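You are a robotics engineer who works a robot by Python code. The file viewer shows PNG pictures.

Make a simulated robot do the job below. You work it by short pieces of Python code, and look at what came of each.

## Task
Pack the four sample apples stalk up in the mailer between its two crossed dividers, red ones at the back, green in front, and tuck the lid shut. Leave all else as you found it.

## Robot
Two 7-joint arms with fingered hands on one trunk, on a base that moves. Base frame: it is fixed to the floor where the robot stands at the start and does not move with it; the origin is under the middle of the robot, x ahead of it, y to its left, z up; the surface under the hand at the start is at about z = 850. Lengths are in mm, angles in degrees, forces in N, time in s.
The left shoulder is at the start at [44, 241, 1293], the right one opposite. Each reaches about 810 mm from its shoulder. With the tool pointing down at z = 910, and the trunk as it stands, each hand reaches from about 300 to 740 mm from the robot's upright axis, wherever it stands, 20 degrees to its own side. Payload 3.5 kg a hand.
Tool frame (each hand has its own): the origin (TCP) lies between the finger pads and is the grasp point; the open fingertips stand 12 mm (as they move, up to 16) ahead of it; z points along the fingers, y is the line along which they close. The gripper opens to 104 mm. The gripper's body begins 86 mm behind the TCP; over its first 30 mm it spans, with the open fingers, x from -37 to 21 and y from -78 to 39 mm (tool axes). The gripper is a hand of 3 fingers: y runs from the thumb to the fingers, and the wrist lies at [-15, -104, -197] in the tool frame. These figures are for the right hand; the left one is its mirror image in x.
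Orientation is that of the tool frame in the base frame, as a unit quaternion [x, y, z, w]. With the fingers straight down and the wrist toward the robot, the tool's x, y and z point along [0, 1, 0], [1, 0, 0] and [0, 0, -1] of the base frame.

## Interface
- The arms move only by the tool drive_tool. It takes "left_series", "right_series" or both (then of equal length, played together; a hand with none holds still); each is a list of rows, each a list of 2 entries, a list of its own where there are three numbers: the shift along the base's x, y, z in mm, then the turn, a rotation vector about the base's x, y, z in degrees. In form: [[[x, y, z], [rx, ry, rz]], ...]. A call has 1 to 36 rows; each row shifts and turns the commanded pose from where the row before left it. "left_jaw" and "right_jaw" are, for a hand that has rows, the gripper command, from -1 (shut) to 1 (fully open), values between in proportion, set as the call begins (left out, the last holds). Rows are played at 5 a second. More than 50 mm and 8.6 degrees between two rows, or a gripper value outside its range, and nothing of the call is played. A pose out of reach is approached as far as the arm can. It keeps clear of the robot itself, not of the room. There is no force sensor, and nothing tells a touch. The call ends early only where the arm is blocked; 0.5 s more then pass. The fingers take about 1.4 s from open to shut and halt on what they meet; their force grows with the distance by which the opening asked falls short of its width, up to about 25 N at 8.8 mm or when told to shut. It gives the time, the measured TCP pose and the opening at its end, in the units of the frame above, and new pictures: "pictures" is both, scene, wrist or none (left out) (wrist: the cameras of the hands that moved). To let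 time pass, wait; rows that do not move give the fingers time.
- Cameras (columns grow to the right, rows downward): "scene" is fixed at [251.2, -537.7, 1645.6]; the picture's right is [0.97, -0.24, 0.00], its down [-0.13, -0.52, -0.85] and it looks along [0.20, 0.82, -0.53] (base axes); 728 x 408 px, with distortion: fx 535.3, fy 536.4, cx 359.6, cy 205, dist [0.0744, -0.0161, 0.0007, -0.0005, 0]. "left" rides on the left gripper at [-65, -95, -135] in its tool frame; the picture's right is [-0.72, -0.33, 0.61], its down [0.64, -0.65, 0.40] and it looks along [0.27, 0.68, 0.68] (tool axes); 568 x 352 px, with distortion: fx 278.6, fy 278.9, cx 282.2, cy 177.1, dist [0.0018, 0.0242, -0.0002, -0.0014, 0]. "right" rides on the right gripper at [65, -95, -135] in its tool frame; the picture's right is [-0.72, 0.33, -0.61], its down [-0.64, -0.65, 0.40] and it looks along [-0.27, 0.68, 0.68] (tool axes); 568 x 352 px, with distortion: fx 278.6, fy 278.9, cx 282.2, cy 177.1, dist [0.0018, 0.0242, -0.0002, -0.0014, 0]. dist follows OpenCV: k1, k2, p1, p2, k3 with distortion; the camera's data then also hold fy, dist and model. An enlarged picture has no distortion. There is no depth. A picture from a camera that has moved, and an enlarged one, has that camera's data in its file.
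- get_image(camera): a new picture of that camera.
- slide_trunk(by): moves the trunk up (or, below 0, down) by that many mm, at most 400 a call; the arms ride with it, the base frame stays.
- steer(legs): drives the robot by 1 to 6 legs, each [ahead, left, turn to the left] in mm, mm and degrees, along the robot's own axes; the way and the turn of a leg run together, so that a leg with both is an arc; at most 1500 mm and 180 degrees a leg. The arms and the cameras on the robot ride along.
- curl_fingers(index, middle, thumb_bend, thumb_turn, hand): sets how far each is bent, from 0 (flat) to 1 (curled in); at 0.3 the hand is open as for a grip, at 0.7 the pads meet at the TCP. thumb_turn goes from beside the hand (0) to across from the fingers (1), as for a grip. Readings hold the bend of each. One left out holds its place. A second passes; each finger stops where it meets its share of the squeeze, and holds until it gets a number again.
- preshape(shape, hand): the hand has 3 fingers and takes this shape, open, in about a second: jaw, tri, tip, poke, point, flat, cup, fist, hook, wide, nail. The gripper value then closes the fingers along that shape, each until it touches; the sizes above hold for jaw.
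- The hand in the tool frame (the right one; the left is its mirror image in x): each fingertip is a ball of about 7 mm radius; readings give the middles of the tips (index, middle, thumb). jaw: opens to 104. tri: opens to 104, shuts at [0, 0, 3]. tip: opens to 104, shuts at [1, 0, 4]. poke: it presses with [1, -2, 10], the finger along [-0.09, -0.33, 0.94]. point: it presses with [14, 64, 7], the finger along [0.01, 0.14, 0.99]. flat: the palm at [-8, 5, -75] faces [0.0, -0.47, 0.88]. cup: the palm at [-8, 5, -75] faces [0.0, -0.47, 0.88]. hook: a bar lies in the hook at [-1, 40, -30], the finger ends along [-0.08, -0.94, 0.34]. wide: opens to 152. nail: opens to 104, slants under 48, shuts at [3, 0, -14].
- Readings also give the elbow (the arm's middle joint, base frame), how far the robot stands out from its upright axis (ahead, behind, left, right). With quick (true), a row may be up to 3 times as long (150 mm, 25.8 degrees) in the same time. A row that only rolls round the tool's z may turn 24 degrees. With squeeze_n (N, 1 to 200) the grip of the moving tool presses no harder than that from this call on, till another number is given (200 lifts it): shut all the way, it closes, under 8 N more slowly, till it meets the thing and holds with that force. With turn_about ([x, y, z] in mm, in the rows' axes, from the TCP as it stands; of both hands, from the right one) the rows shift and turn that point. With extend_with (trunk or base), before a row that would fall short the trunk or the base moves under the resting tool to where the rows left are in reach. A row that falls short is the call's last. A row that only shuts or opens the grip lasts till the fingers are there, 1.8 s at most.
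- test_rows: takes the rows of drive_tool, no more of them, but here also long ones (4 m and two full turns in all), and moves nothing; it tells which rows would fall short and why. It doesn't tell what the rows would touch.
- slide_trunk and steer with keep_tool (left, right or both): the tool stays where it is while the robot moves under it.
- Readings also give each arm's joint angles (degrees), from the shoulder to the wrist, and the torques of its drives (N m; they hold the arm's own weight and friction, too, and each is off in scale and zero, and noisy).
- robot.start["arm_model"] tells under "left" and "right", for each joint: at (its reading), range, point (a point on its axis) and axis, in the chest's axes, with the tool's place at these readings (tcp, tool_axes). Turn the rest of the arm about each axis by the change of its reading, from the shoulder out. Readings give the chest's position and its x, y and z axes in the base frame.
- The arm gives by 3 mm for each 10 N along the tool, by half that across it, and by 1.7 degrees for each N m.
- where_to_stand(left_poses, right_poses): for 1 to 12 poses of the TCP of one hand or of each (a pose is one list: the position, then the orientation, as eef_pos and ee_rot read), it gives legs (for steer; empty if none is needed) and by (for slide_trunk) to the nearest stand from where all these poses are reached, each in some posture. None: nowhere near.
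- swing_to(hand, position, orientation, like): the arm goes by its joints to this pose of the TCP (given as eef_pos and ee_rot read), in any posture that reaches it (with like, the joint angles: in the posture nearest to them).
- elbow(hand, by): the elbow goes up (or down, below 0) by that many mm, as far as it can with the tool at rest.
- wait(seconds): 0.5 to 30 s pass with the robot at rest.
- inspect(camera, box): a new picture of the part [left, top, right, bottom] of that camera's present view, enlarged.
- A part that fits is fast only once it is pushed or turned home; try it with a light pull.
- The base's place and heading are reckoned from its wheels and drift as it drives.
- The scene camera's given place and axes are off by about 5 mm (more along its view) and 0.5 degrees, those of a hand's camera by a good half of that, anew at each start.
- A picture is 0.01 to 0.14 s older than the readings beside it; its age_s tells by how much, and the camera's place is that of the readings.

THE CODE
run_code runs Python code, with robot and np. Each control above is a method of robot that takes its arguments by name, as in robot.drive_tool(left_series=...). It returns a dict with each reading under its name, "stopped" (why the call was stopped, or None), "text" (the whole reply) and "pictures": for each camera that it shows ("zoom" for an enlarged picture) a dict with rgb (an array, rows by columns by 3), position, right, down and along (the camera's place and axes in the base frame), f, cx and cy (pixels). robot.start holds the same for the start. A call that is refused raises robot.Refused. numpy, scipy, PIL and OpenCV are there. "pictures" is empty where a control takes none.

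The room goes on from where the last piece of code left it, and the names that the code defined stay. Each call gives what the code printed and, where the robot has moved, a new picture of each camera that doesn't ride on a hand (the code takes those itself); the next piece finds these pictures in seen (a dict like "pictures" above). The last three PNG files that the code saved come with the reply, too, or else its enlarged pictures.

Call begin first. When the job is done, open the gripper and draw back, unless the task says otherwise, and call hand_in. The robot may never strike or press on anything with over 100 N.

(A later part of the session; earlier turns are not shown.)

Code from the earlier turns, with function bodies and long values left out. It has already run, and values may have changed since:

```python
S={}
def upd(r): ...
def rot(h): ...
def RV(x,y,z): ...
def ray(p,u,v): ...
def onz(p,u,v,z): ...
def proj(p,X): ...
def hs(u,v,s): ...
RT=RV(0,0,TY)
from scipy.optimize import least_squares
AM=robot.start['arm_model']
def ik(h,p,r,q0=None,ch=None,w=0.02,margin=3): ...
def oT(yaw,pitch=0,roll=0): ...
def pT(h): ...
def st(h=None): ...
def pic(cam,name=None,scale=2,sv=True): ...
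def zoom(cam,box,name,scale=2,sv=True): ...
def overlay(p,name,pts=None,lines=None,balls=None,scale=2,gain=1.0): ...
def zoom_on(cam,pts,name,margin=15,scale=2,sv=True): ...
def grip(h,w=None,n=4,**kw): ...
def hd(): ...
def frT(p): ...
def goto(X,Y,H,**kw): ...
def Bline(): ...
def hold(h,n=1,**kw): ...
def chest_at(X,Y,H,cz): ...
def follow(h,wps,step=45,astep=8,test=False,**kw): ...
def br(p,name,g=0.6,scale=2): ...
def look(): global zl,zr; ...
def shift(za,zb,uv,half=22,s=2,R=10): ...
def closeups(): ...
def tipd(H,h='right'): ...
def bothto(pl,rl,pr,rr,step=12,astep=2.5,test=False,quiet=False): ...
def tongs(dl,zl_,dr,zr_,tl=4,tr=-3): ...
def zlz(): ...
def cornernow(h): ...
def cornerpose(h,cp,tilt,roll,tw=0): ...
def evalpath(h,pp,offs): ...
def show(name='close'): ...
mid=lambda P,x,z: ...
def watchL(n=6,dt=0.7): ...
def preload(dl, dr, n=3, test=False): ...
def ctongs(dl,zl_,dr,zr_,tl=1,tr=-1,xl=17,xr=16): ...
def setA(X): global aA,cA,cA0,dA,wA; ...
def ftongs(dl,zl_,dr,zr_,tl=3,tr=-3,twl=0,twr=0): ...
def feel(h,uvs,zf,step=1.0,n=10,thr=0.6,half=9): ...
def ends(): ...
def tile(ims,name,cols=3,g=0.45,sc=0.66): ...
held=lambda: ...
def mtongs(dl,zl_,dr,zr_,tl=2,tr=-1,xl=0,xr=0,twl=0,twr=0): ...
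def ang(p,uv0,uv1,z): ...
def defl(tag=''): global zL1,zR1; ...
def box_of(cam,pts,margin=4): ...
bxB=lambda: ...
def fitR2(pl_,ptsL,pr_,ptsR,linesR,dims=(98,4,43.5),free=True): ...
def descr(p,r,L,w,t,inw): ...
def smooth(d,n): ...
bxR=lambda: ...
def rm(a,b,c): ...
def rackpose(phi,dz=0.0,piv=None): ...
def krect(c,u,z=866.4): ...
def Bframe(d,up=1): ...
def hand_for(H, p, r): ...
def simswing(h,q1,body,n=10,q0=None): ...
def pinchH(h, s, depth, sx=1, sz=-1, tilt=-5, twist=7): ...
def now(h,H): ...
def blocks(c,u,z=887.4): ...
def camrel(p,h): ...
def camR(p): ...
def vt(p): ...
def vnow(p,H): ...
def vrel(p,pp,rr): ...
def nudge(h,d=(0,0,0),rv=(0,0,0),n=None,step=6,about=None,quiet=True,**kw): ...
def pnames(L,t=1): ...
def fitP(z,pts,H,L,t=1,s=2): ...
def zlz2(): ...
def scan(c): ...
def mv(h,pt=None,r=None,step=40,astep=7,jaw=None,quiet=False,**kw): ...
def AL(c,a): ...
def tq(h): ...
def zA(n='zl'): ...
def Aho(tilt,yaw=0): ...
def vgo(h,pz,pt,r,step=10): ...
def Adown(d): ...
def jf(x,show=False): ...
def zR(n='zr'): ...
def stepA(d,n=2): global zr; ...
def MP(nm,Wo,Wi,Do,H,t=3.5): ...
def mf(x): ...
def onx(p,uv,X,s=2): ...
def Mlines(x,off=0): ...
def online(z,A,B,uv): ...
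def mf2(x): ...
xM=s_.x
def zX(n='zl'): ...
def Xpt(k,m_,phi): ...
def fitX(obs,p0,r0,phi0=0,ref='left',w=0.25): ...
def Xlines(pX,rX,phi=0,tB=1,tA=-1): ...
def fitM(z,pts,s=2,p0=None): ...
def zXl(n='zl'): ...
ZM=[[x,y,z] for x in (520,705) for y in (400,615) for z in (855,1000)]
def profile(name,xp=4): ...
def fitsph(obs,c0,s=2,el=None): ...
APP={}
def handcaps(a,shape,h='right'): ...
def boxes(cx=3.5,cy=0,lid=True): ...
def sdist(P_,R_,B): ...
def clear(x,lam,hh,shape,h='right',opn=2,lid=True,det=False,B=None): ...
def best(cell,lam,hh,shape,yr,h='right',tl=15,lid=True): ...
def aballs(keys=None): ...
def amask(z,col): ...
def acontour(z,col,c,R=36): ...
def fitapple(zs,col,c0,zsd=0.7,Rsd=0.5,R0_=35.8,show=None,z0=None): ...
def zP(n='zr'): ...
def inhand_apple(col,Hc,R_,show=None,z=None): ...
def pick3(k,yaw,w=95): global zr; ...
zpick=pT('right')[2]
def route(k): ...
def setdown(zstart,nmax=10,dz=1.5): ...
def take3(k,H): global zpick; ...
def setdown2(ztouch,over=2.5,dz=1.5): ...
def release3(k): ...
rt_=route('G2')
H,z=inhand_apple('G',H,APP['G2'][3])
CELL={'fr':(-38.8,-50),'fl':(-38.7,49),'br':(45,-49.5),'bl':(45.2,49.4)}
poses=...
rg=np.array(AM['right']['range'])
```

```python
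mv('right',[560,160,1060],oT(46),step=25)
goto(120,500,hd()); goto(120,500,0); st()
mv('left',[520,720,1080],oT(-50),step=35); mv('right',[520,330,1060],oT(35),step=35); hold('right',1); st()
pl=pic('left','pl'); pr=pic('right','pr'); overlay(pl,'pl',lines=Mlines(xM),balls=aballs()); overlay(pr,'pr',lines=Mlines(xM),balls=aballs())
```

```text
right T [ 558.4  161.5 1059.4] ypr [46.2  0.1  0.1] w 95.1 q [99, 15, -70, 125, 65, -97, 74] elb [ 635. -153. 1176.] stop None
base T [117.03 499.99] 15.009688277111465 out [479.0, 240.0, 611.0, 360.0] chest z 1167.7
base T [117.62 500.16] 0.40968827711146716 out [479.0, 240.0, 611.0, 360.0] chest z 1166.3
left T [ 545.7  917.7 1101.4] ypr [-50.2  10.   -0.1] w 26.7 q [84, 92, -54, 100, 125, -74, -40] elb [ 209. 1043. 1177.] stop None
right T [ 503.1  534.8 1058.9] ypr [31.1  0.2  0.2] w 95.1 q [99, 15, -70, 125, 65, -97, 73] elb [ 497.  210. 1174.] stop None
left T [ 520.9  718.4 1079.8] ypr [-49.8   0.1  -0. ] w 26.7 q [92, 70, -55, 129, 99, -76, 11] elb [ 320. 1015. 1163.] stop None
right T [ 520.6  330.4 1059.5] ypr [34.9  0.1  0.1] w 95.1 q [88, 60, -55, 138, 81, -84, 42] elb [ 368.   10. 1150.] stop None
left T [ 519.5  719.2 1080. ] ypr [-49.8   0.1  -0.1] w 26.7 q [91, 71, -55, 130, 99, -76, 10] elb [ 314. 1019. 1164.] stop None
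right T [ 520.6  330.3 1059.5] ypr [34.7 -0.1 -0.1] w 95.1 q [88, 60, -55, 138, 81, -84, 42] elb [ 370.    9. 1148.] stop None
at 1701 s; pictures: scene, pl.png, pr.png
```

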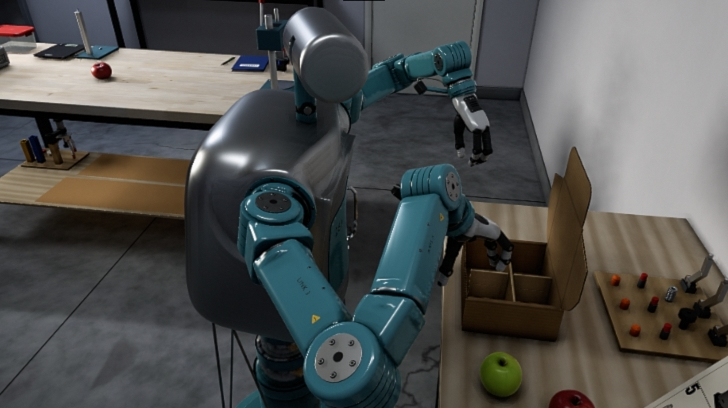

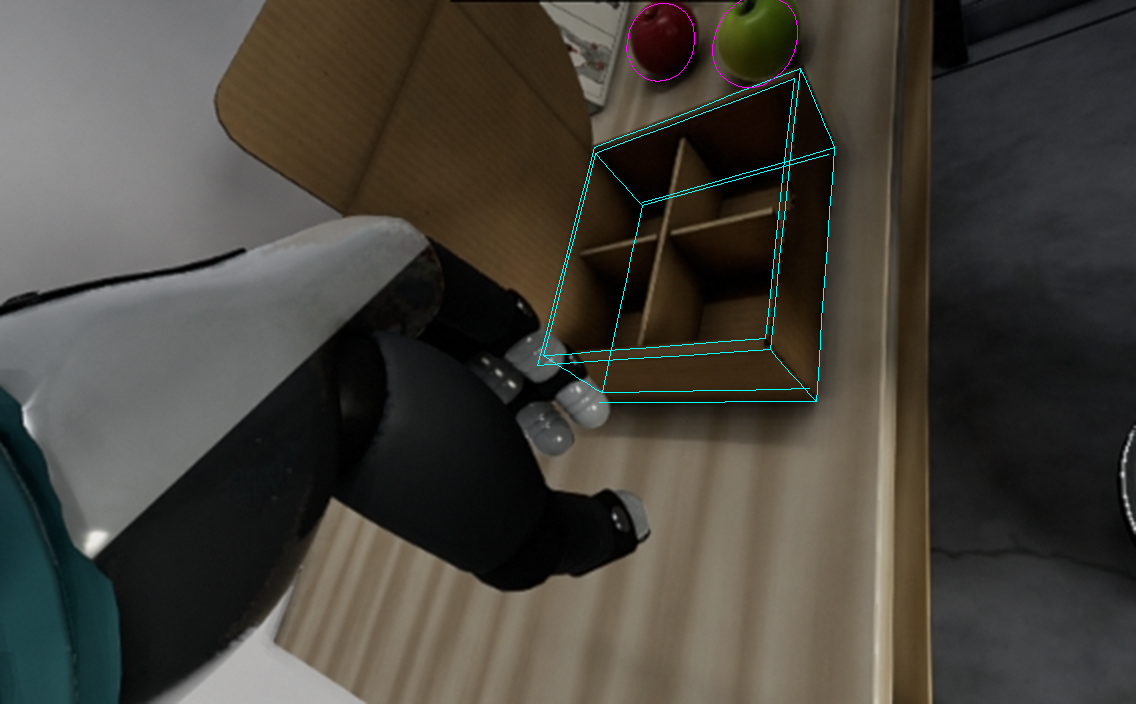

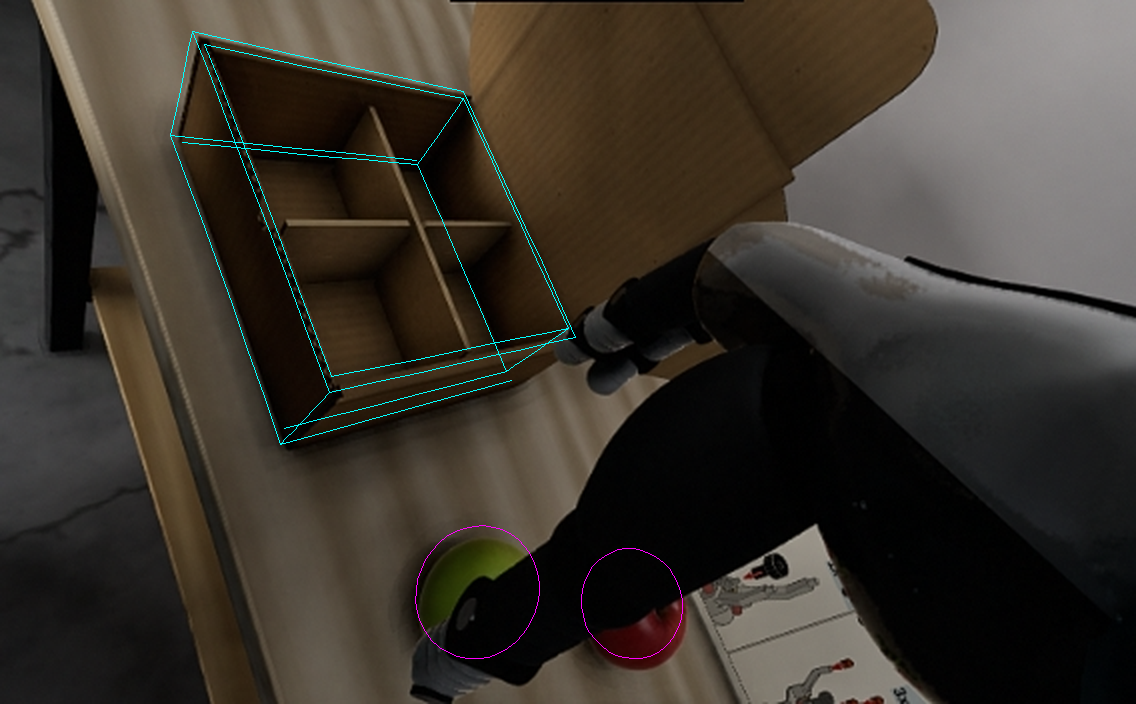

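```python
mv('right',[560,370,1040],oT(40),step=25); hold('right',2)
zm=zoom_on('right',np.array([[520,400,855],[520,400,940],[520,615,855],[520,615,940],[705,400,855],[705,400,940],[705,615,855],[705,615,940]]),'zm',margin=8)
br(zm,'zm',2.0) if False else overlay(zm,'zm',gain=2.0)
```

```text
right T [ 559.7  370.7 1040.4] ypr [39.9 -0.2  0. ] w 95.1 q [87, 50, -59, 129, 75, -82, 36] elb [ 408.   47. 1133.] stop None
at 1702 s; pictures: scene, zm.png
```

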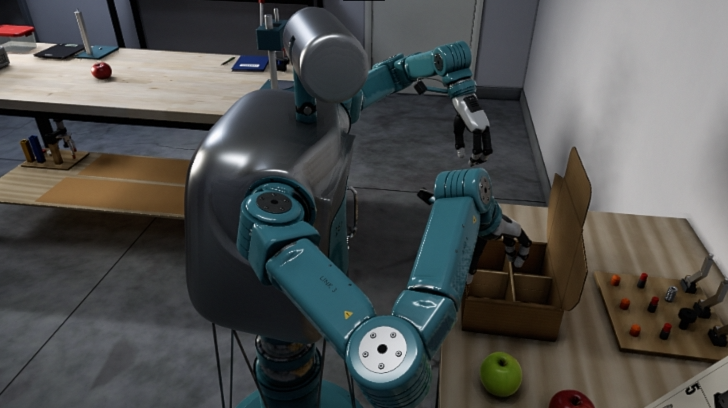

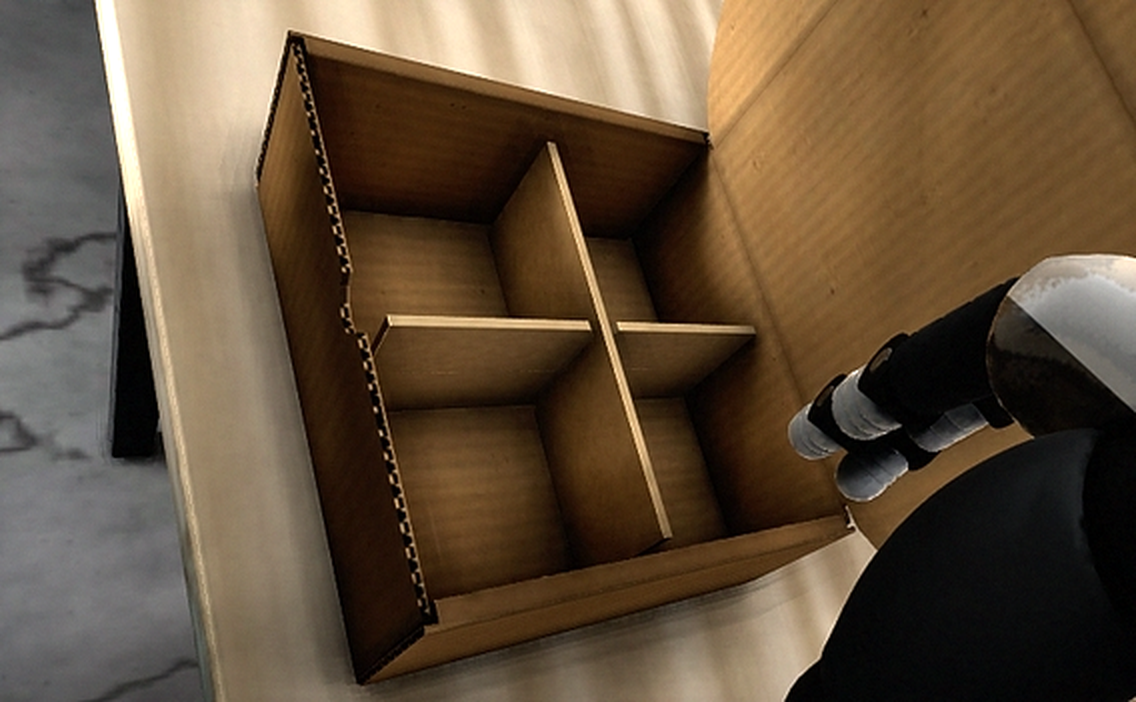

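```python
p,r=fitM(zm,{'flot':(290,31),'frot':(425,627),'frob':(360,683),'flob':(257,183),'blot':(709,132),'brot':(853,528),'blib':(634,237)})
xN=xM.copy(); xN[:3]=p; xN[3]=r.as_euler('ZYX',degrees=True)[0]
def inM(X,x=None):
    x=xN if x is None else x; return RV(0,0,-x[3]).apply(np.array(X)-x[:3])
def frM(X,x=None):
    x=xN if x is None else x; return RV(0,0,x[3]).apply(np.array(X,float))+x[:3]
for nm,uv in dict(Al=(551,144),Ar=(668,538),Bf=(387,321),Bb=(755,330),Bs1=(590,325),Bs2=(618,326)).items():
    print(nm,inM(onz(zm,*hs(*uv,2),p[2]+71.3)).round(1))
overlay(zm,'zm',lines=Mlines(xN),gain=2)
```

```text
fit rms 0.47 max 0.8
mailer [616.57 504.48 854.34] [-0.26 -0.2  -0.04]
Al [ 5.5 88.3 71.3]
Ar [  3.3 -91.1  71.3]
Bf [-76.6  -1.   71.3]
Bb [84.  -0.8 71.3]
Bs1 [-2.2 -0.5 71.3]
Bs2 [10.4 -0.6 71.3]
at 1702 s; pictures: zm.png
```

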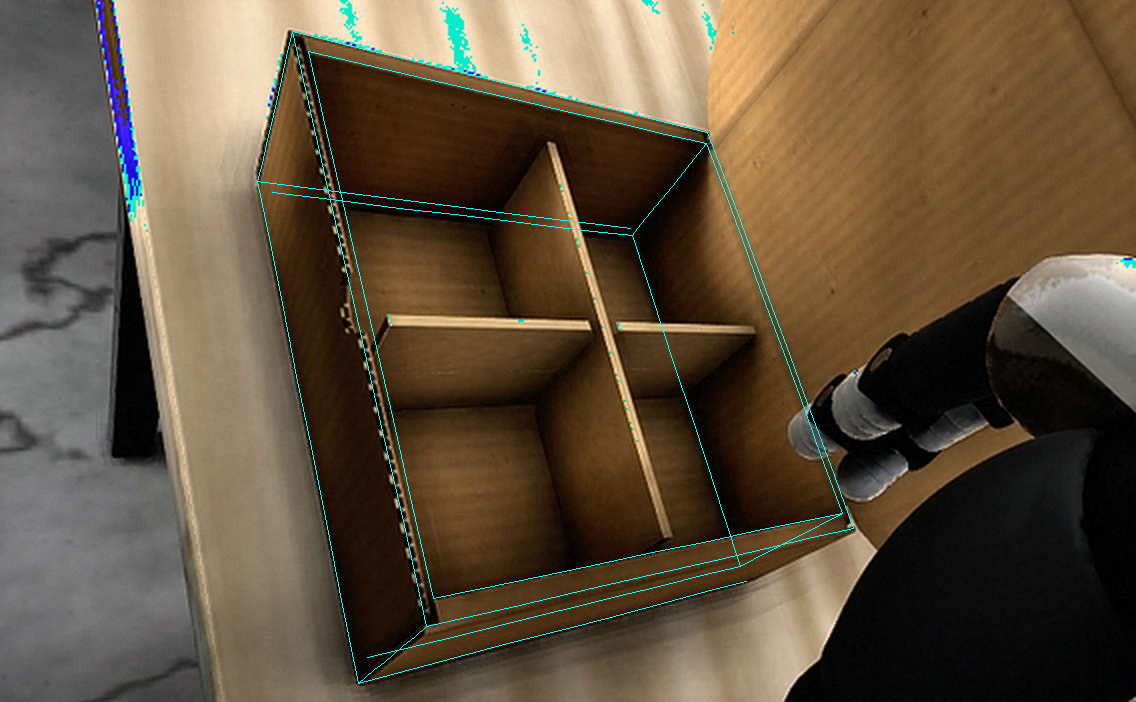

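```python
BX=boxes(cx=4.2,cy=-1.0)
from scipy.optimize import minimize
PLAN={}
for c in CELL:
    for lam in (22,18):
        s=minimize(lambda v:-clear([v[0],v[1],v[2],0,0],lam,0,'tip',B=BX),[*CELL[c],51 if c[0]=='b' else 46],method='Nelder-Mead',options=dict(initial_simplex=np.array([*CELL[c],51 if c[0]=='b' else 46])+np.array([[0,0,0],[2,0,0],[0,2,0],[0,0,3]]),xatol=0.05,fatol=0.01))
        print(c,lam,s.x.round(1),round(-s.fun,1))
        if lam==22: PLAN[c]=s.x
for k in APP: APP[k]=APP[k][:4]+np.r_[3,-4.5,1,0]
mv('right',[640,260,1030],oT(51),step=30)
upd(robot.preshape(shape='tip',hand='right')); grip('right',92,n=3)
mv('right',[APP['R1'][0],APP['R1'][1],960],oT(51),step=20); hold('right',1)
za=zP(); APP['R1']=fitapple([za],'R',APP['R1'],z0=882.5,show='ap')
```

```text
fr 22 [-38.3 -50.4  45.1] 3.9
fr 18 [-38.4 -50.5  44.9] 3.3
fl 22 [-38.4  48.6  45.4] 4.1
fl 18 [-38.3  48.4  45.3] 3.5
br 22 [ 45.4 -49.9  52. ] 0.5
br 18 [ 45.7 -50.1  51.5] -0.0
bl 22 [45.3 49.  52.5] 0.7
bl 18 [45.6 48.9 52.1] 0.2
right T [ 639.6  258.7 1028.8] ypr [51.1  0.2  0.3] w 95.1 q [82, 59, -56, 104, 92, -74, -9] elb [ 372.   12. 1130.] stop None
right w 93.6 [[-0.3, 53.4, 4.0], [-8.7, -4.1, -47.2], [0.1, -53.9, 2.9]] [0.34, 0.93, 0.34, 0.98] None
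right T [703.4 213.6 959.4] ypr [50.6 -0.2  0. ] w 93.7 q [77, 53, -57, 83, 91, -69, -27] elb [ 392.   32. 1105.] stop None
apple R [700.2 211.7 882.3  35.3] inliers 169 of 193
at 1709 s; pictures: scene, ap0.png
```

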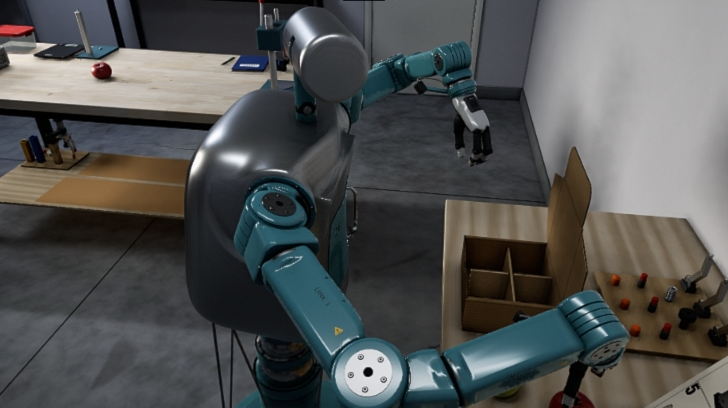

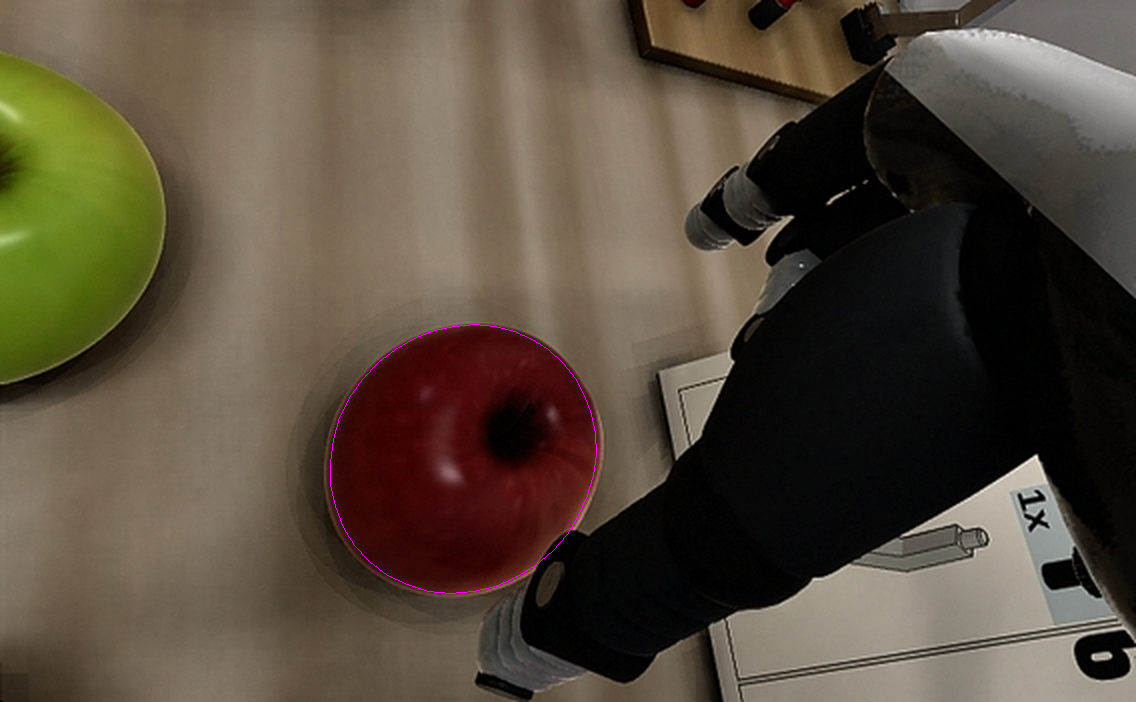

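```python
im=za['rgb'].astype(int); v=232; print(za['rgb'].shape); 
for u in range(158,172): print(u,im[v,u])
for u in range(294,308): print(u,im[220,u])
```

```text
(351, 568, 3)
158 [36 29 21]
159 [36 28 20]
160 [35 27 18]
161 [38 26 17]
162 [67 49 40]
163 [52 29 22]
164 [46 21 15]
165 [40 14  9]
166 [39 12  8]
167 [39  9  7]
168 [38  7  6]
169 [37  5  6]
170 [37  5  5]
171 [37  5  5]
294 [56 14 13]
295 [58 16 15]
296 [60 19 17]
297 [62 22 20]
298 [64 26 24]
299 [68 32 28]
300 [93 62 55]
301 [101  78  68]
302 [65 51 39]
303 [72 61 49]
304 [69 60 47]
305 [69 60 48]
306 [69 60 48]
307 [72 64 51]
at 1709 s; pictures: none, as the robot has not moved
```

```python
DG=16.8
def pickT(k,yaw,zc=882.3):
    hold('right',1); za=zP(); APP[k]=fitapple([za],k[0],APP[k],z0=zc,zsd=0.2)
    vgo('right',za,np.r_[APP[k][:2],925],oT(yaw),step=12); hold('right',2); zr=zP(); APP[k]=fitapple([zr],k[0],APP[k],z0=zc,zsd=0.2)
    vgo('right',zr,np.r_[APP[k][:2],zc+DG],oT(yaw),step=8); hold('right',2)
    zr=zP(); x=fitapple([zr],k[0],APP[k],z0=zc,zsd=0.2,show='ap'); t_,r_=vt(zr); H=r_.inv().apply(x[:3]-t_); print('in tool',H.round(1),t_.round(1)); APP[k]=x
    return H
H=pickT('R1',52)
```

```text
apple R [700.3 211.5 882.3  35.3] inliers 159 of 194
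apple R [698.2 213.2 882.3  35.6] inliers 153 of 201
apple R [698.4 213.  882.3  35.6] inliers 135 of 171
in tool [-0.1 -0.3 16.6] [698.5 213.2 898.9]
at 1712 s; pictures: scene, ap0.png
```

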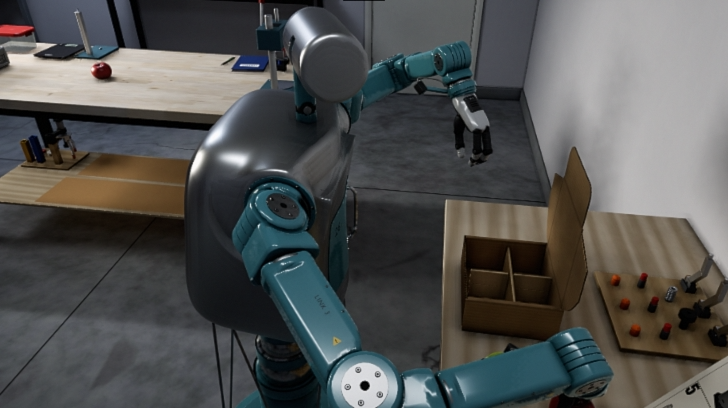

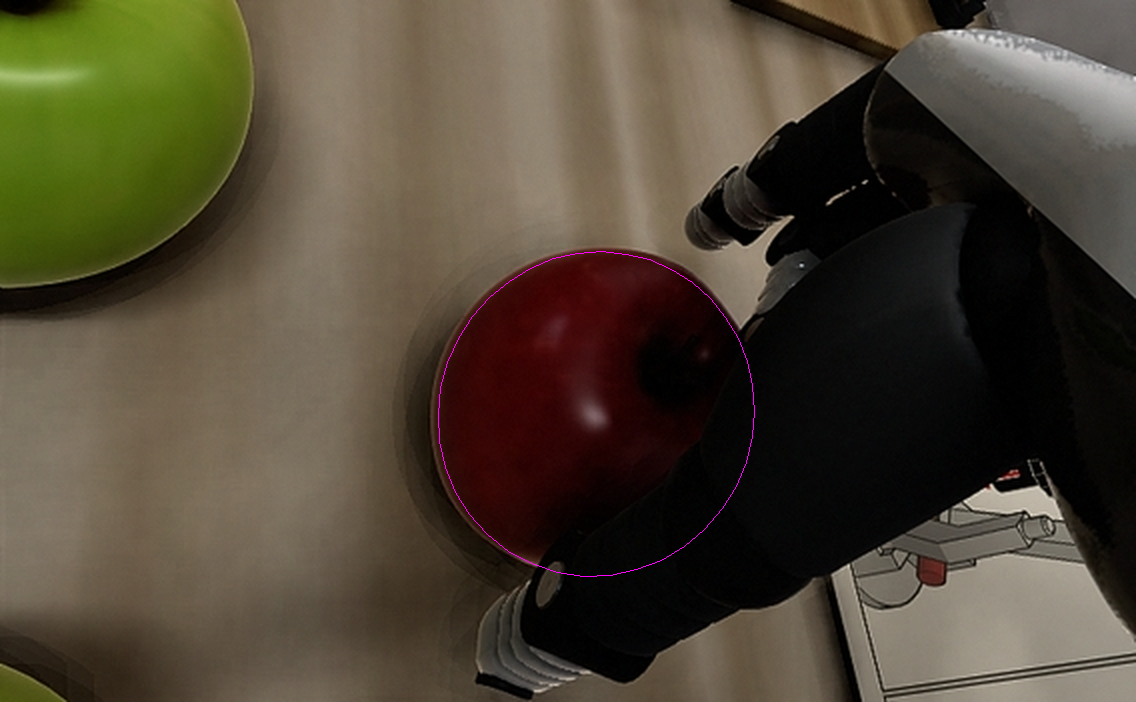

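```python
from scipy.ndimage import map_coordinates, gaussian_filter1d
def edgefit(z,x0,z0,zsd=0.3,R0_=36.3,Rsd=0.6,show=None,arc=None):
    # refine with the outermost reddish/greenish to background edge along radial lines
    im=z['rgb'].astype(float); x=np.array(x0[:4],float); c=x[:3]
    w=c-z['position']; D=np.linalg.norm(w); w/=D; a=np.cross(w,[0,0,1.]); a/=np.linalg.norm(a); b=np.cross(w,a)
    rr=np.arange(-2.5,3.6,0.1); E=[]
    for t in np.radians(np.arange(0,360,3)):
        e=np.cos(t)*a+np.sin(t)*b; Rs=x[3]+rr; X=c+(Rs/np.sqrt(1-(Rs/D)**2))[:,None]*e; uv=proj(z,X)
        if uv.min()<3 or uv[:,0].max()>im.shape[1]-3 or uv[:,1].max()>im.shape[0]-3: continue
        pr_=np.array([map_coordinates(im[...,k],[uv[:,1],uv[:,0]],order=1) for k in range(3)]).T
        ins=pr_[:4].mean(0); out=pr_[-4:].mean(0)
        if ins.max()<14 or ins.max()<1.8*ins.min()+2 or out.mean()<16: continue
        g=np.abs(np.gradient(gaussian_filter1d(pr_.sum(1),1.2))); pk=[i for i in range(8,len(g)-3) if g[i]>=g[i-1] and g[i]>=g[i+1] and g[i]>0.45*g[8:-3].max()]
        if pk: E.append(uv[pk[-1]]-0*uv[0])
    E=np.array(E); W_=np.array([ray(z,*u)[1] for u in E]); W_/=np.linalg.norm(W_,axis=1)[:,None]
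    f=lambda x:np.linalg.norm(np.cross(x[:3]-z['position'],W_),axis=1)-x[3]
    for j in range(8):
        r=f(x); wt=1/(1+(r/0.7)**2); wt*=np.sqrt(12/(wt**2).sum())
        x=least_squares(lambda x:np.r_[wt*f(x),(x[2]-z0)/zsd*0.6,(x[3]-R0_)/Rsd*0.6],x).x
    t_,r_=vt(z); print('edge',x.round(1),'n',len(E),int((np.abs(f(x))<0.7).sum()),'in tool',r_.inv().apply(x[:3]-t_).round(1))
    if show: overlay(z,show,balls=[(x[:3],x[3])],lines=[[x[:3]+[0,0,18],x[:3]+[0,0,40]]],pts=z['position']+W_*D,gain=1.8)
    return x
edgefit(za,[700.2,211.7,882.3,35.3],882.3,show='e0'); zr=zP(); edgefit(zr,APP['R1'],882.3,show='e1')
```

```text
edge [700.1 211.3 882.3  36. ] n 114 92 in tool [ 3.8 -1.9 76.3]
edge [698.3 212.8 882.3  36.3] n 67 62 in tool [-0.1 -0.6 16.6]
at 1712 s; pictures: e0.png, e1.png
```

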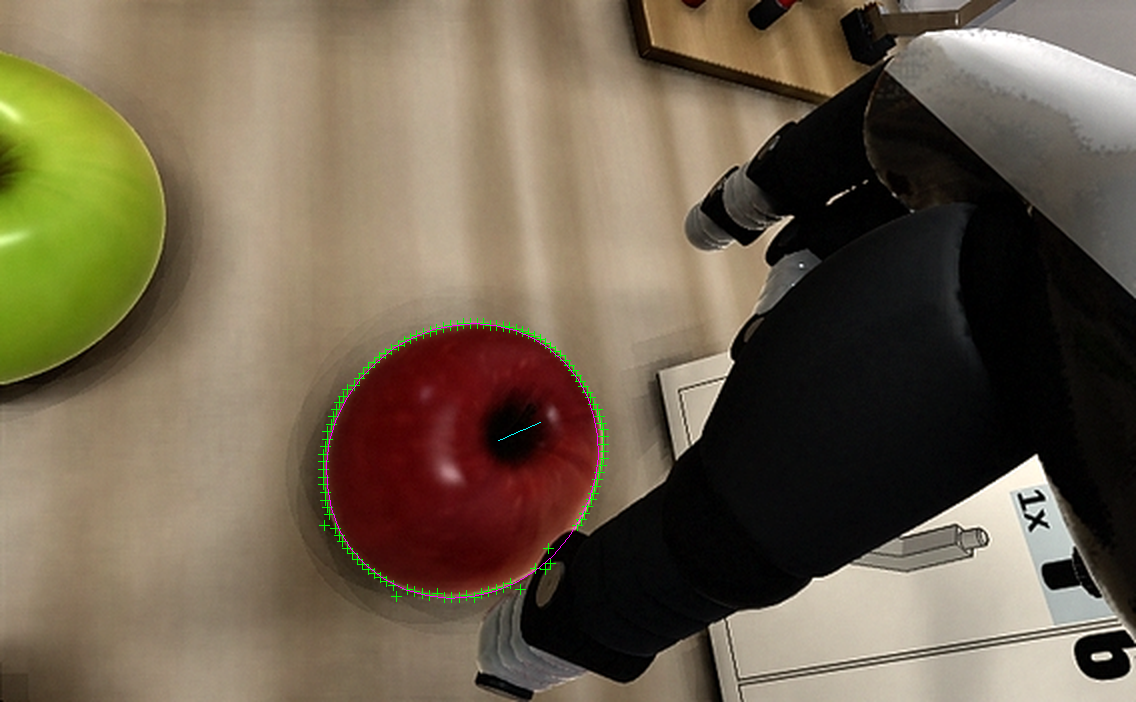

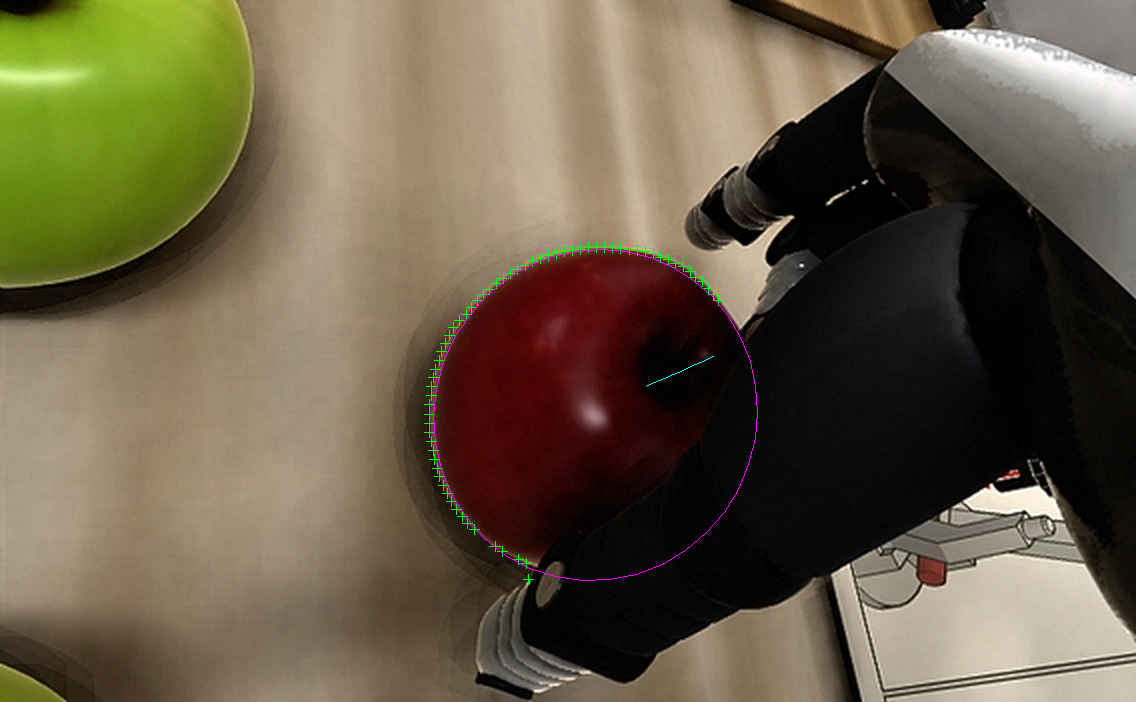

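```python
def takeT(k,H,N=8):
    global zpick,zh0
    z0=zP(); zpick=vt(z0)[0][2]
    grip('right',None,n=7,squeeze_n=N); H1,z1=inhand_apple(k[0],H,APP[k][3])
    nudge('right',[0,0,10],step=3); hold('right',2); H2,z2=inhand_apple(k[0],H1,APP[k][3]); hold('right',6); H3,z3=inhand_apple(k[0],H1,APP[k][3],'ap')
    print('shift',shift(z0,z1,(675,372),half=22),shift(z1,z2,(675,372),half=22),shift(z2,z3,(675,372),half=22)); zh0=z3; return H3
H=takeT('R1',H)
```

```text
right w 61.3 [[-0.1, 36.8, 4.5], [-8.9, -2.7, -57.9], [0.0, -39.8, 3.0]] [0.47, 1.0, 0.45, 1.0] None
apple R [699.3 213.9 881.6  35.6] inliers 137 of 181
   in tool [-0.1  1.  17.3] w 61.3 [-0.1, 36.8, 4.5] [0.0, -39.8, 3.0]
apple R [697.9 212.8 889.8  35.6] inliers 141 of 181
   in tool [-0.1  1.  17.6] w 61.3 [-0.1, 36.8, 4.5] [0.0, -39.8, 3.0]
apple R [697.8 213.1 889.4  35.6] inliers 139 of 180
   in tool [ 0.   1.2 17.9] w 61.8 [-0.1, 36.8, 4.5] [0.0, -39.8, 3.0]
shift [ 0.44 -1.54  0.89] [-0.48  0.01  0.94] [-0.49 -0.14  0.95]
at 1718 s; pictures: scene, ap0.png
```

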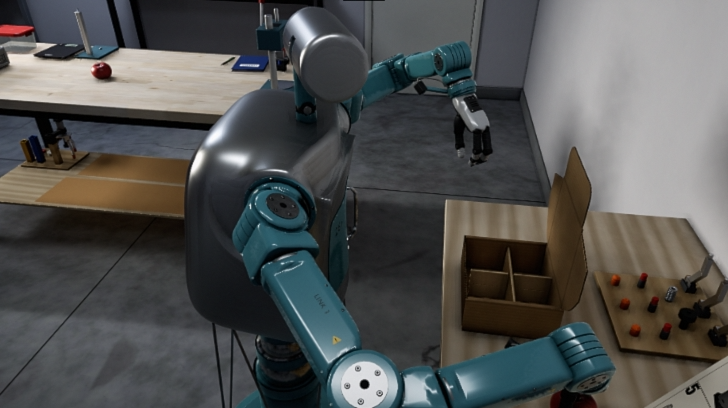

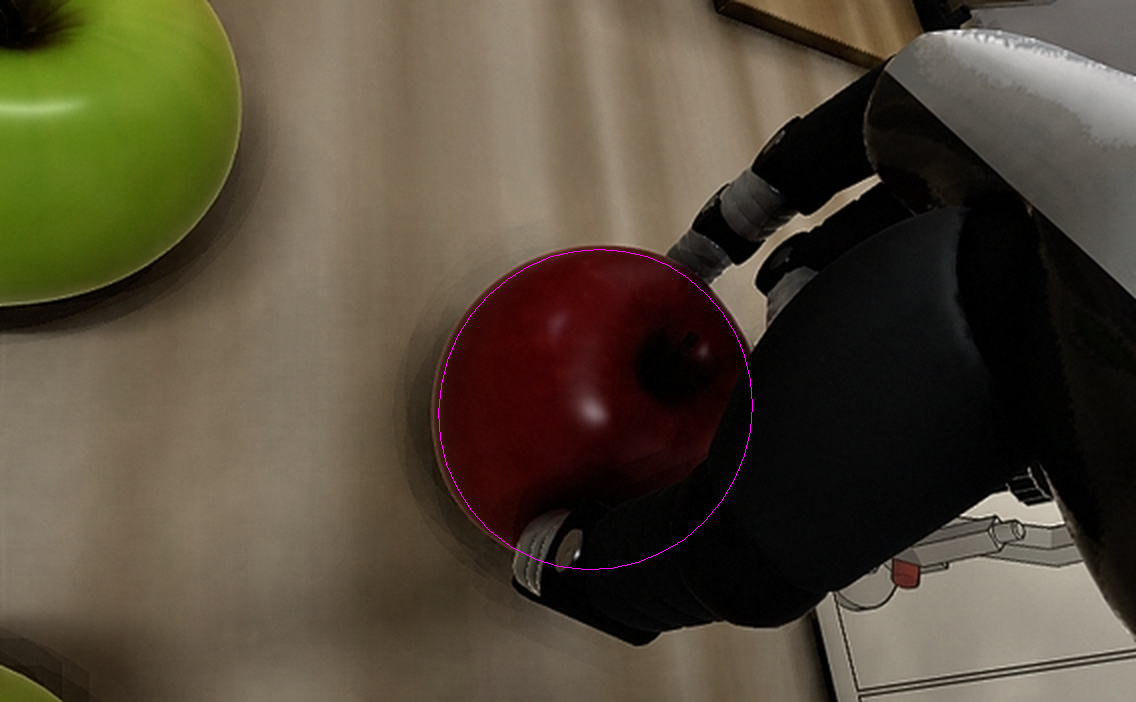

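```python
def target(c,H,zc):
    v=PLAN[c]; r=oT(v[2]+xN[3]); cen=frM([v[0],v[1],0]); cen[2]=zc
    return cen-(RT.inv()*r).apply([0,-1.0,H[2]]),r
def above(c,H):
    p=pT('right'); t,r=target(c,H,985)
    follow('right',[([p[0],p[1],985],rot('right')),([min(p[0],640),max(290,p[1]),1005],r),([min(t[0],640),min(t[1],430),1005],r),([t[0]-4,t[1],t[2]],r)],step=22,astep=4)
    hold('right',1); zr=zoom('right',[40,0,420,352],'zr',sv=False); zl=zoom_on('left',np.array(ZM),'zl',sv=False); return zr,zl
zr,zl=above('bl',H)
cen=frM([*PLAN['bl'][:2],32]); t_,r_=vt(zr); print(inM(t_))
overlay(zr,'zr',lines=Mlines(xN),gain=1.8); overlay(zl,'zl',gain=1.8)
```

```text
right T [ 658.8  552.6 1004.5] ypr [52.5  0.1  0.2] w 59.2 q [89, 13, -69, 88, 67, -73, 19] elb [ 494.  220. 1118.] stop None
[ 40.66  48.42 148.8 ]
at 1723 s; pictures: scene, zr.png, zl.png
```

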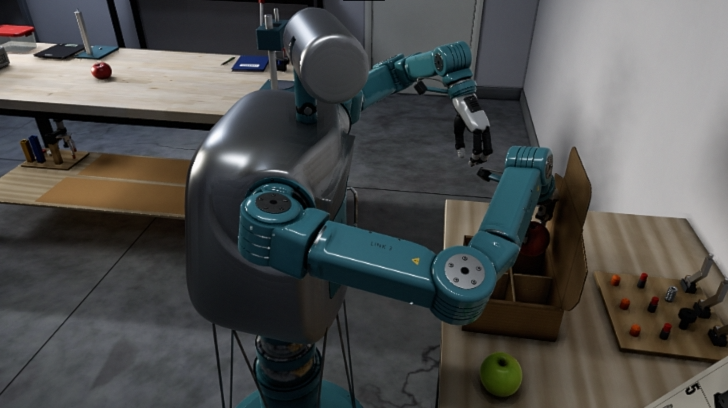

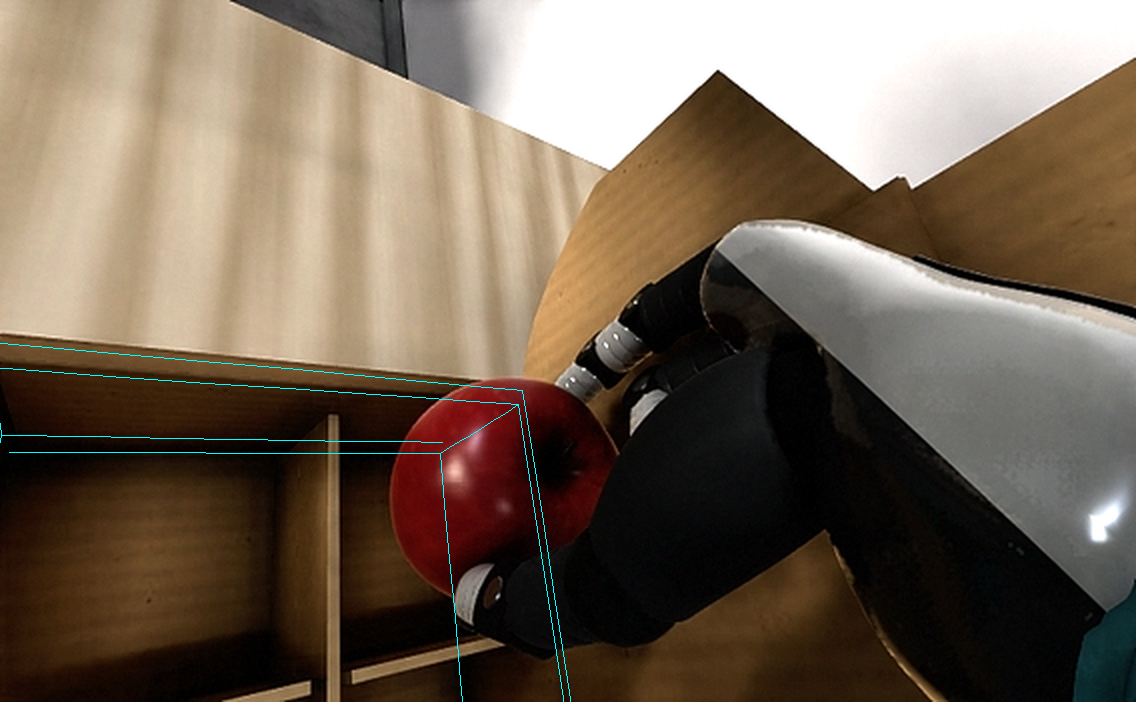

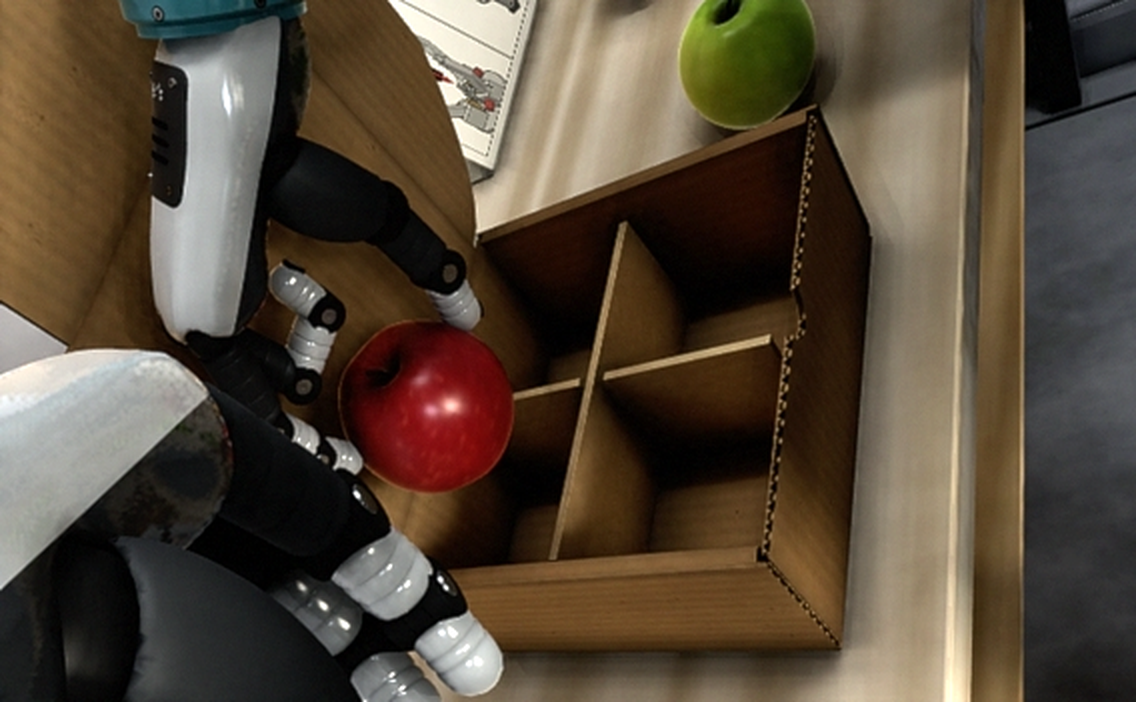

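```python
ob=[((333,416),(5.5,88.6)),((311,689),(-2.2,-0.5)),((351,676),(10.4,-0.6))]
d=np.array([inM(onz(zr,*hs(*uv,2),xN[2]+71.3))[:2]-m for uv,m in ob]); off=np.r_[d.mean(0),0]; print(d.round(1))
off=np.clip(off,-3.5,3.5)
H,z=inhand_apple('R',H+[0,0,2],APP['R1'][3])
t,r=target('bl',H,960); vgo('right',z,t+off,r,step=9)
t,r=target('bl',H,894); nudge('right',[0,0,894-960],step=9); hold('right',1)
zr=zP(); zl=zoom_on('left',np.array(ZM),'zl',sv=False); print(inM(vt(zr)[0]-off),S['right_gripper_width'])
overlay(zr,'zr',gain=1.8); overlay(zl,'zl',gain=1.8)
```

```text
[[0.7 3.8]
 [0.6 3.2]
 [0.2 4.2]]
apple R [647.8 547.6 995.9  35.6] inliers 93 of 382
   in tool [ 4.5 -9.9  7.3] w 61.2 [0.5, 36.0, 3.3] [-0.7, -39.1, 3.3]
[45.49 50.09 48.86] 59.7
at 1727 s; pictures: scene, zr.png, zl.png
```

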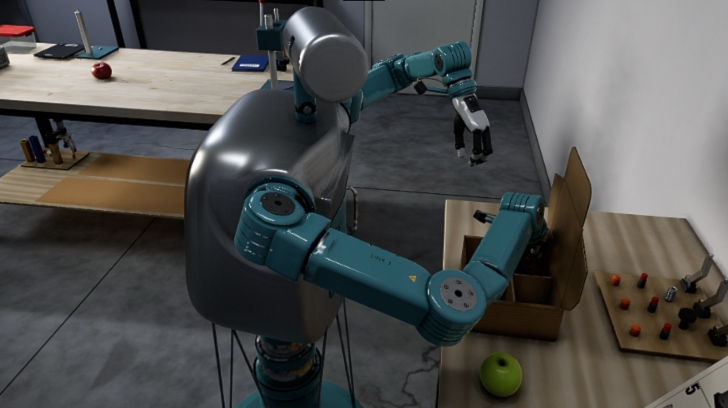

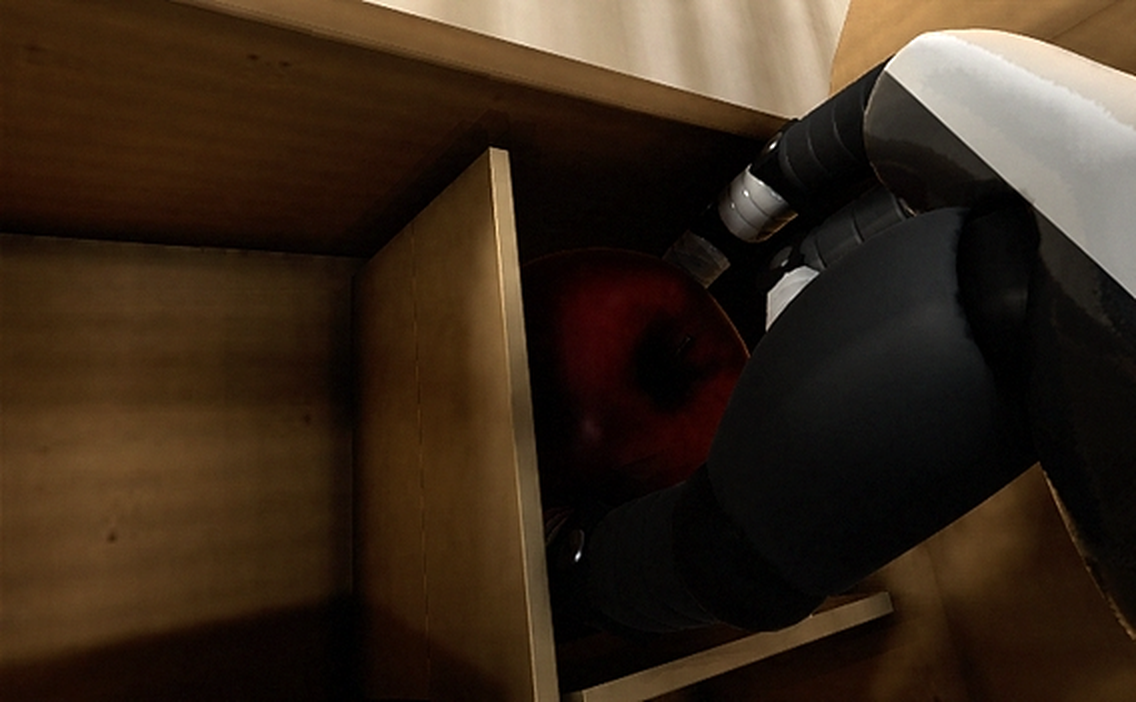

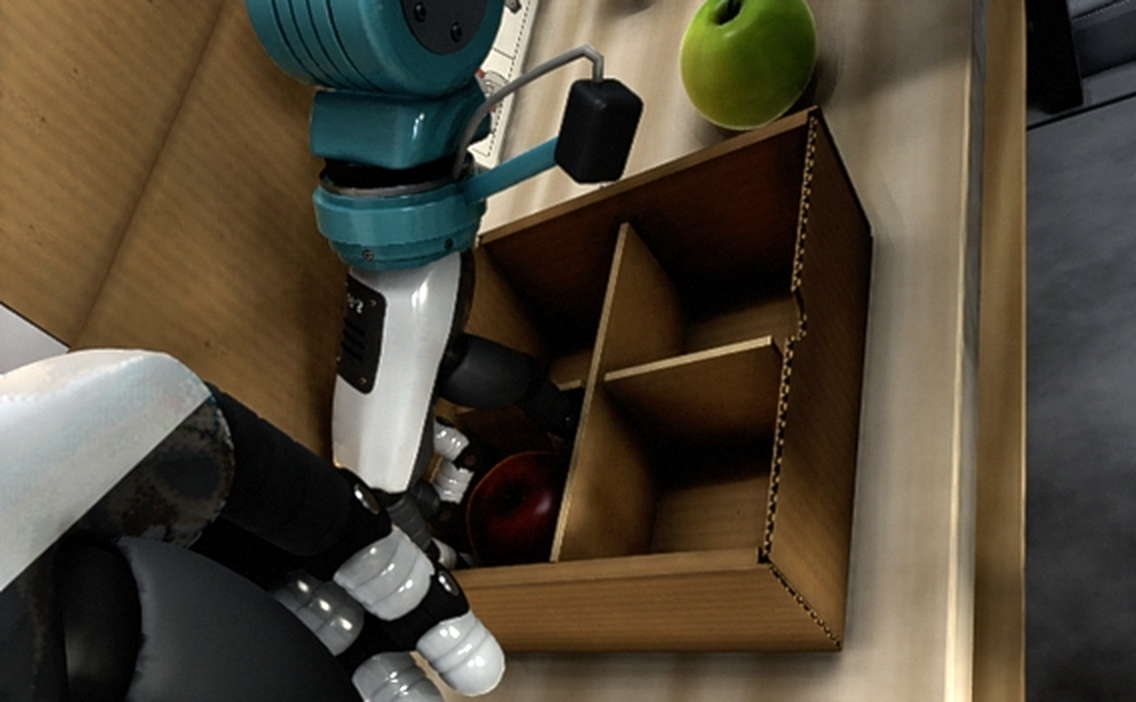

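```python
z0=zP(); grip('right',66,n=4); hold('right',1); z1=zP(); print(shift(z0,z1,(675,372),half=22))
nudge('right',[0,0,12],step=4); nudge('right',[-1,0,48],step=8); nudge('right',[-10,0,50],step=15); hold('right',1)
zr=zoom('right',[40,0,420,352],'zr',sv=False); zl=zoom_on('left',np.array(ZM),'zl',sv=False); overlay(zr,'zr',gain=1.8); overlay(zl,'zl',gain=1.8)
```

```text
right w 65.5 [[0.9, 39.7, 3.3], [-9.4, -1.4, -58.9], [-0.4, -42.2, 3.3]] [0.45, 1.0, 0.44, 1.0] None
[ 4.68 -4.04  0.87]
at 1733 s; pictures: scene, zr.png, zl.png
```

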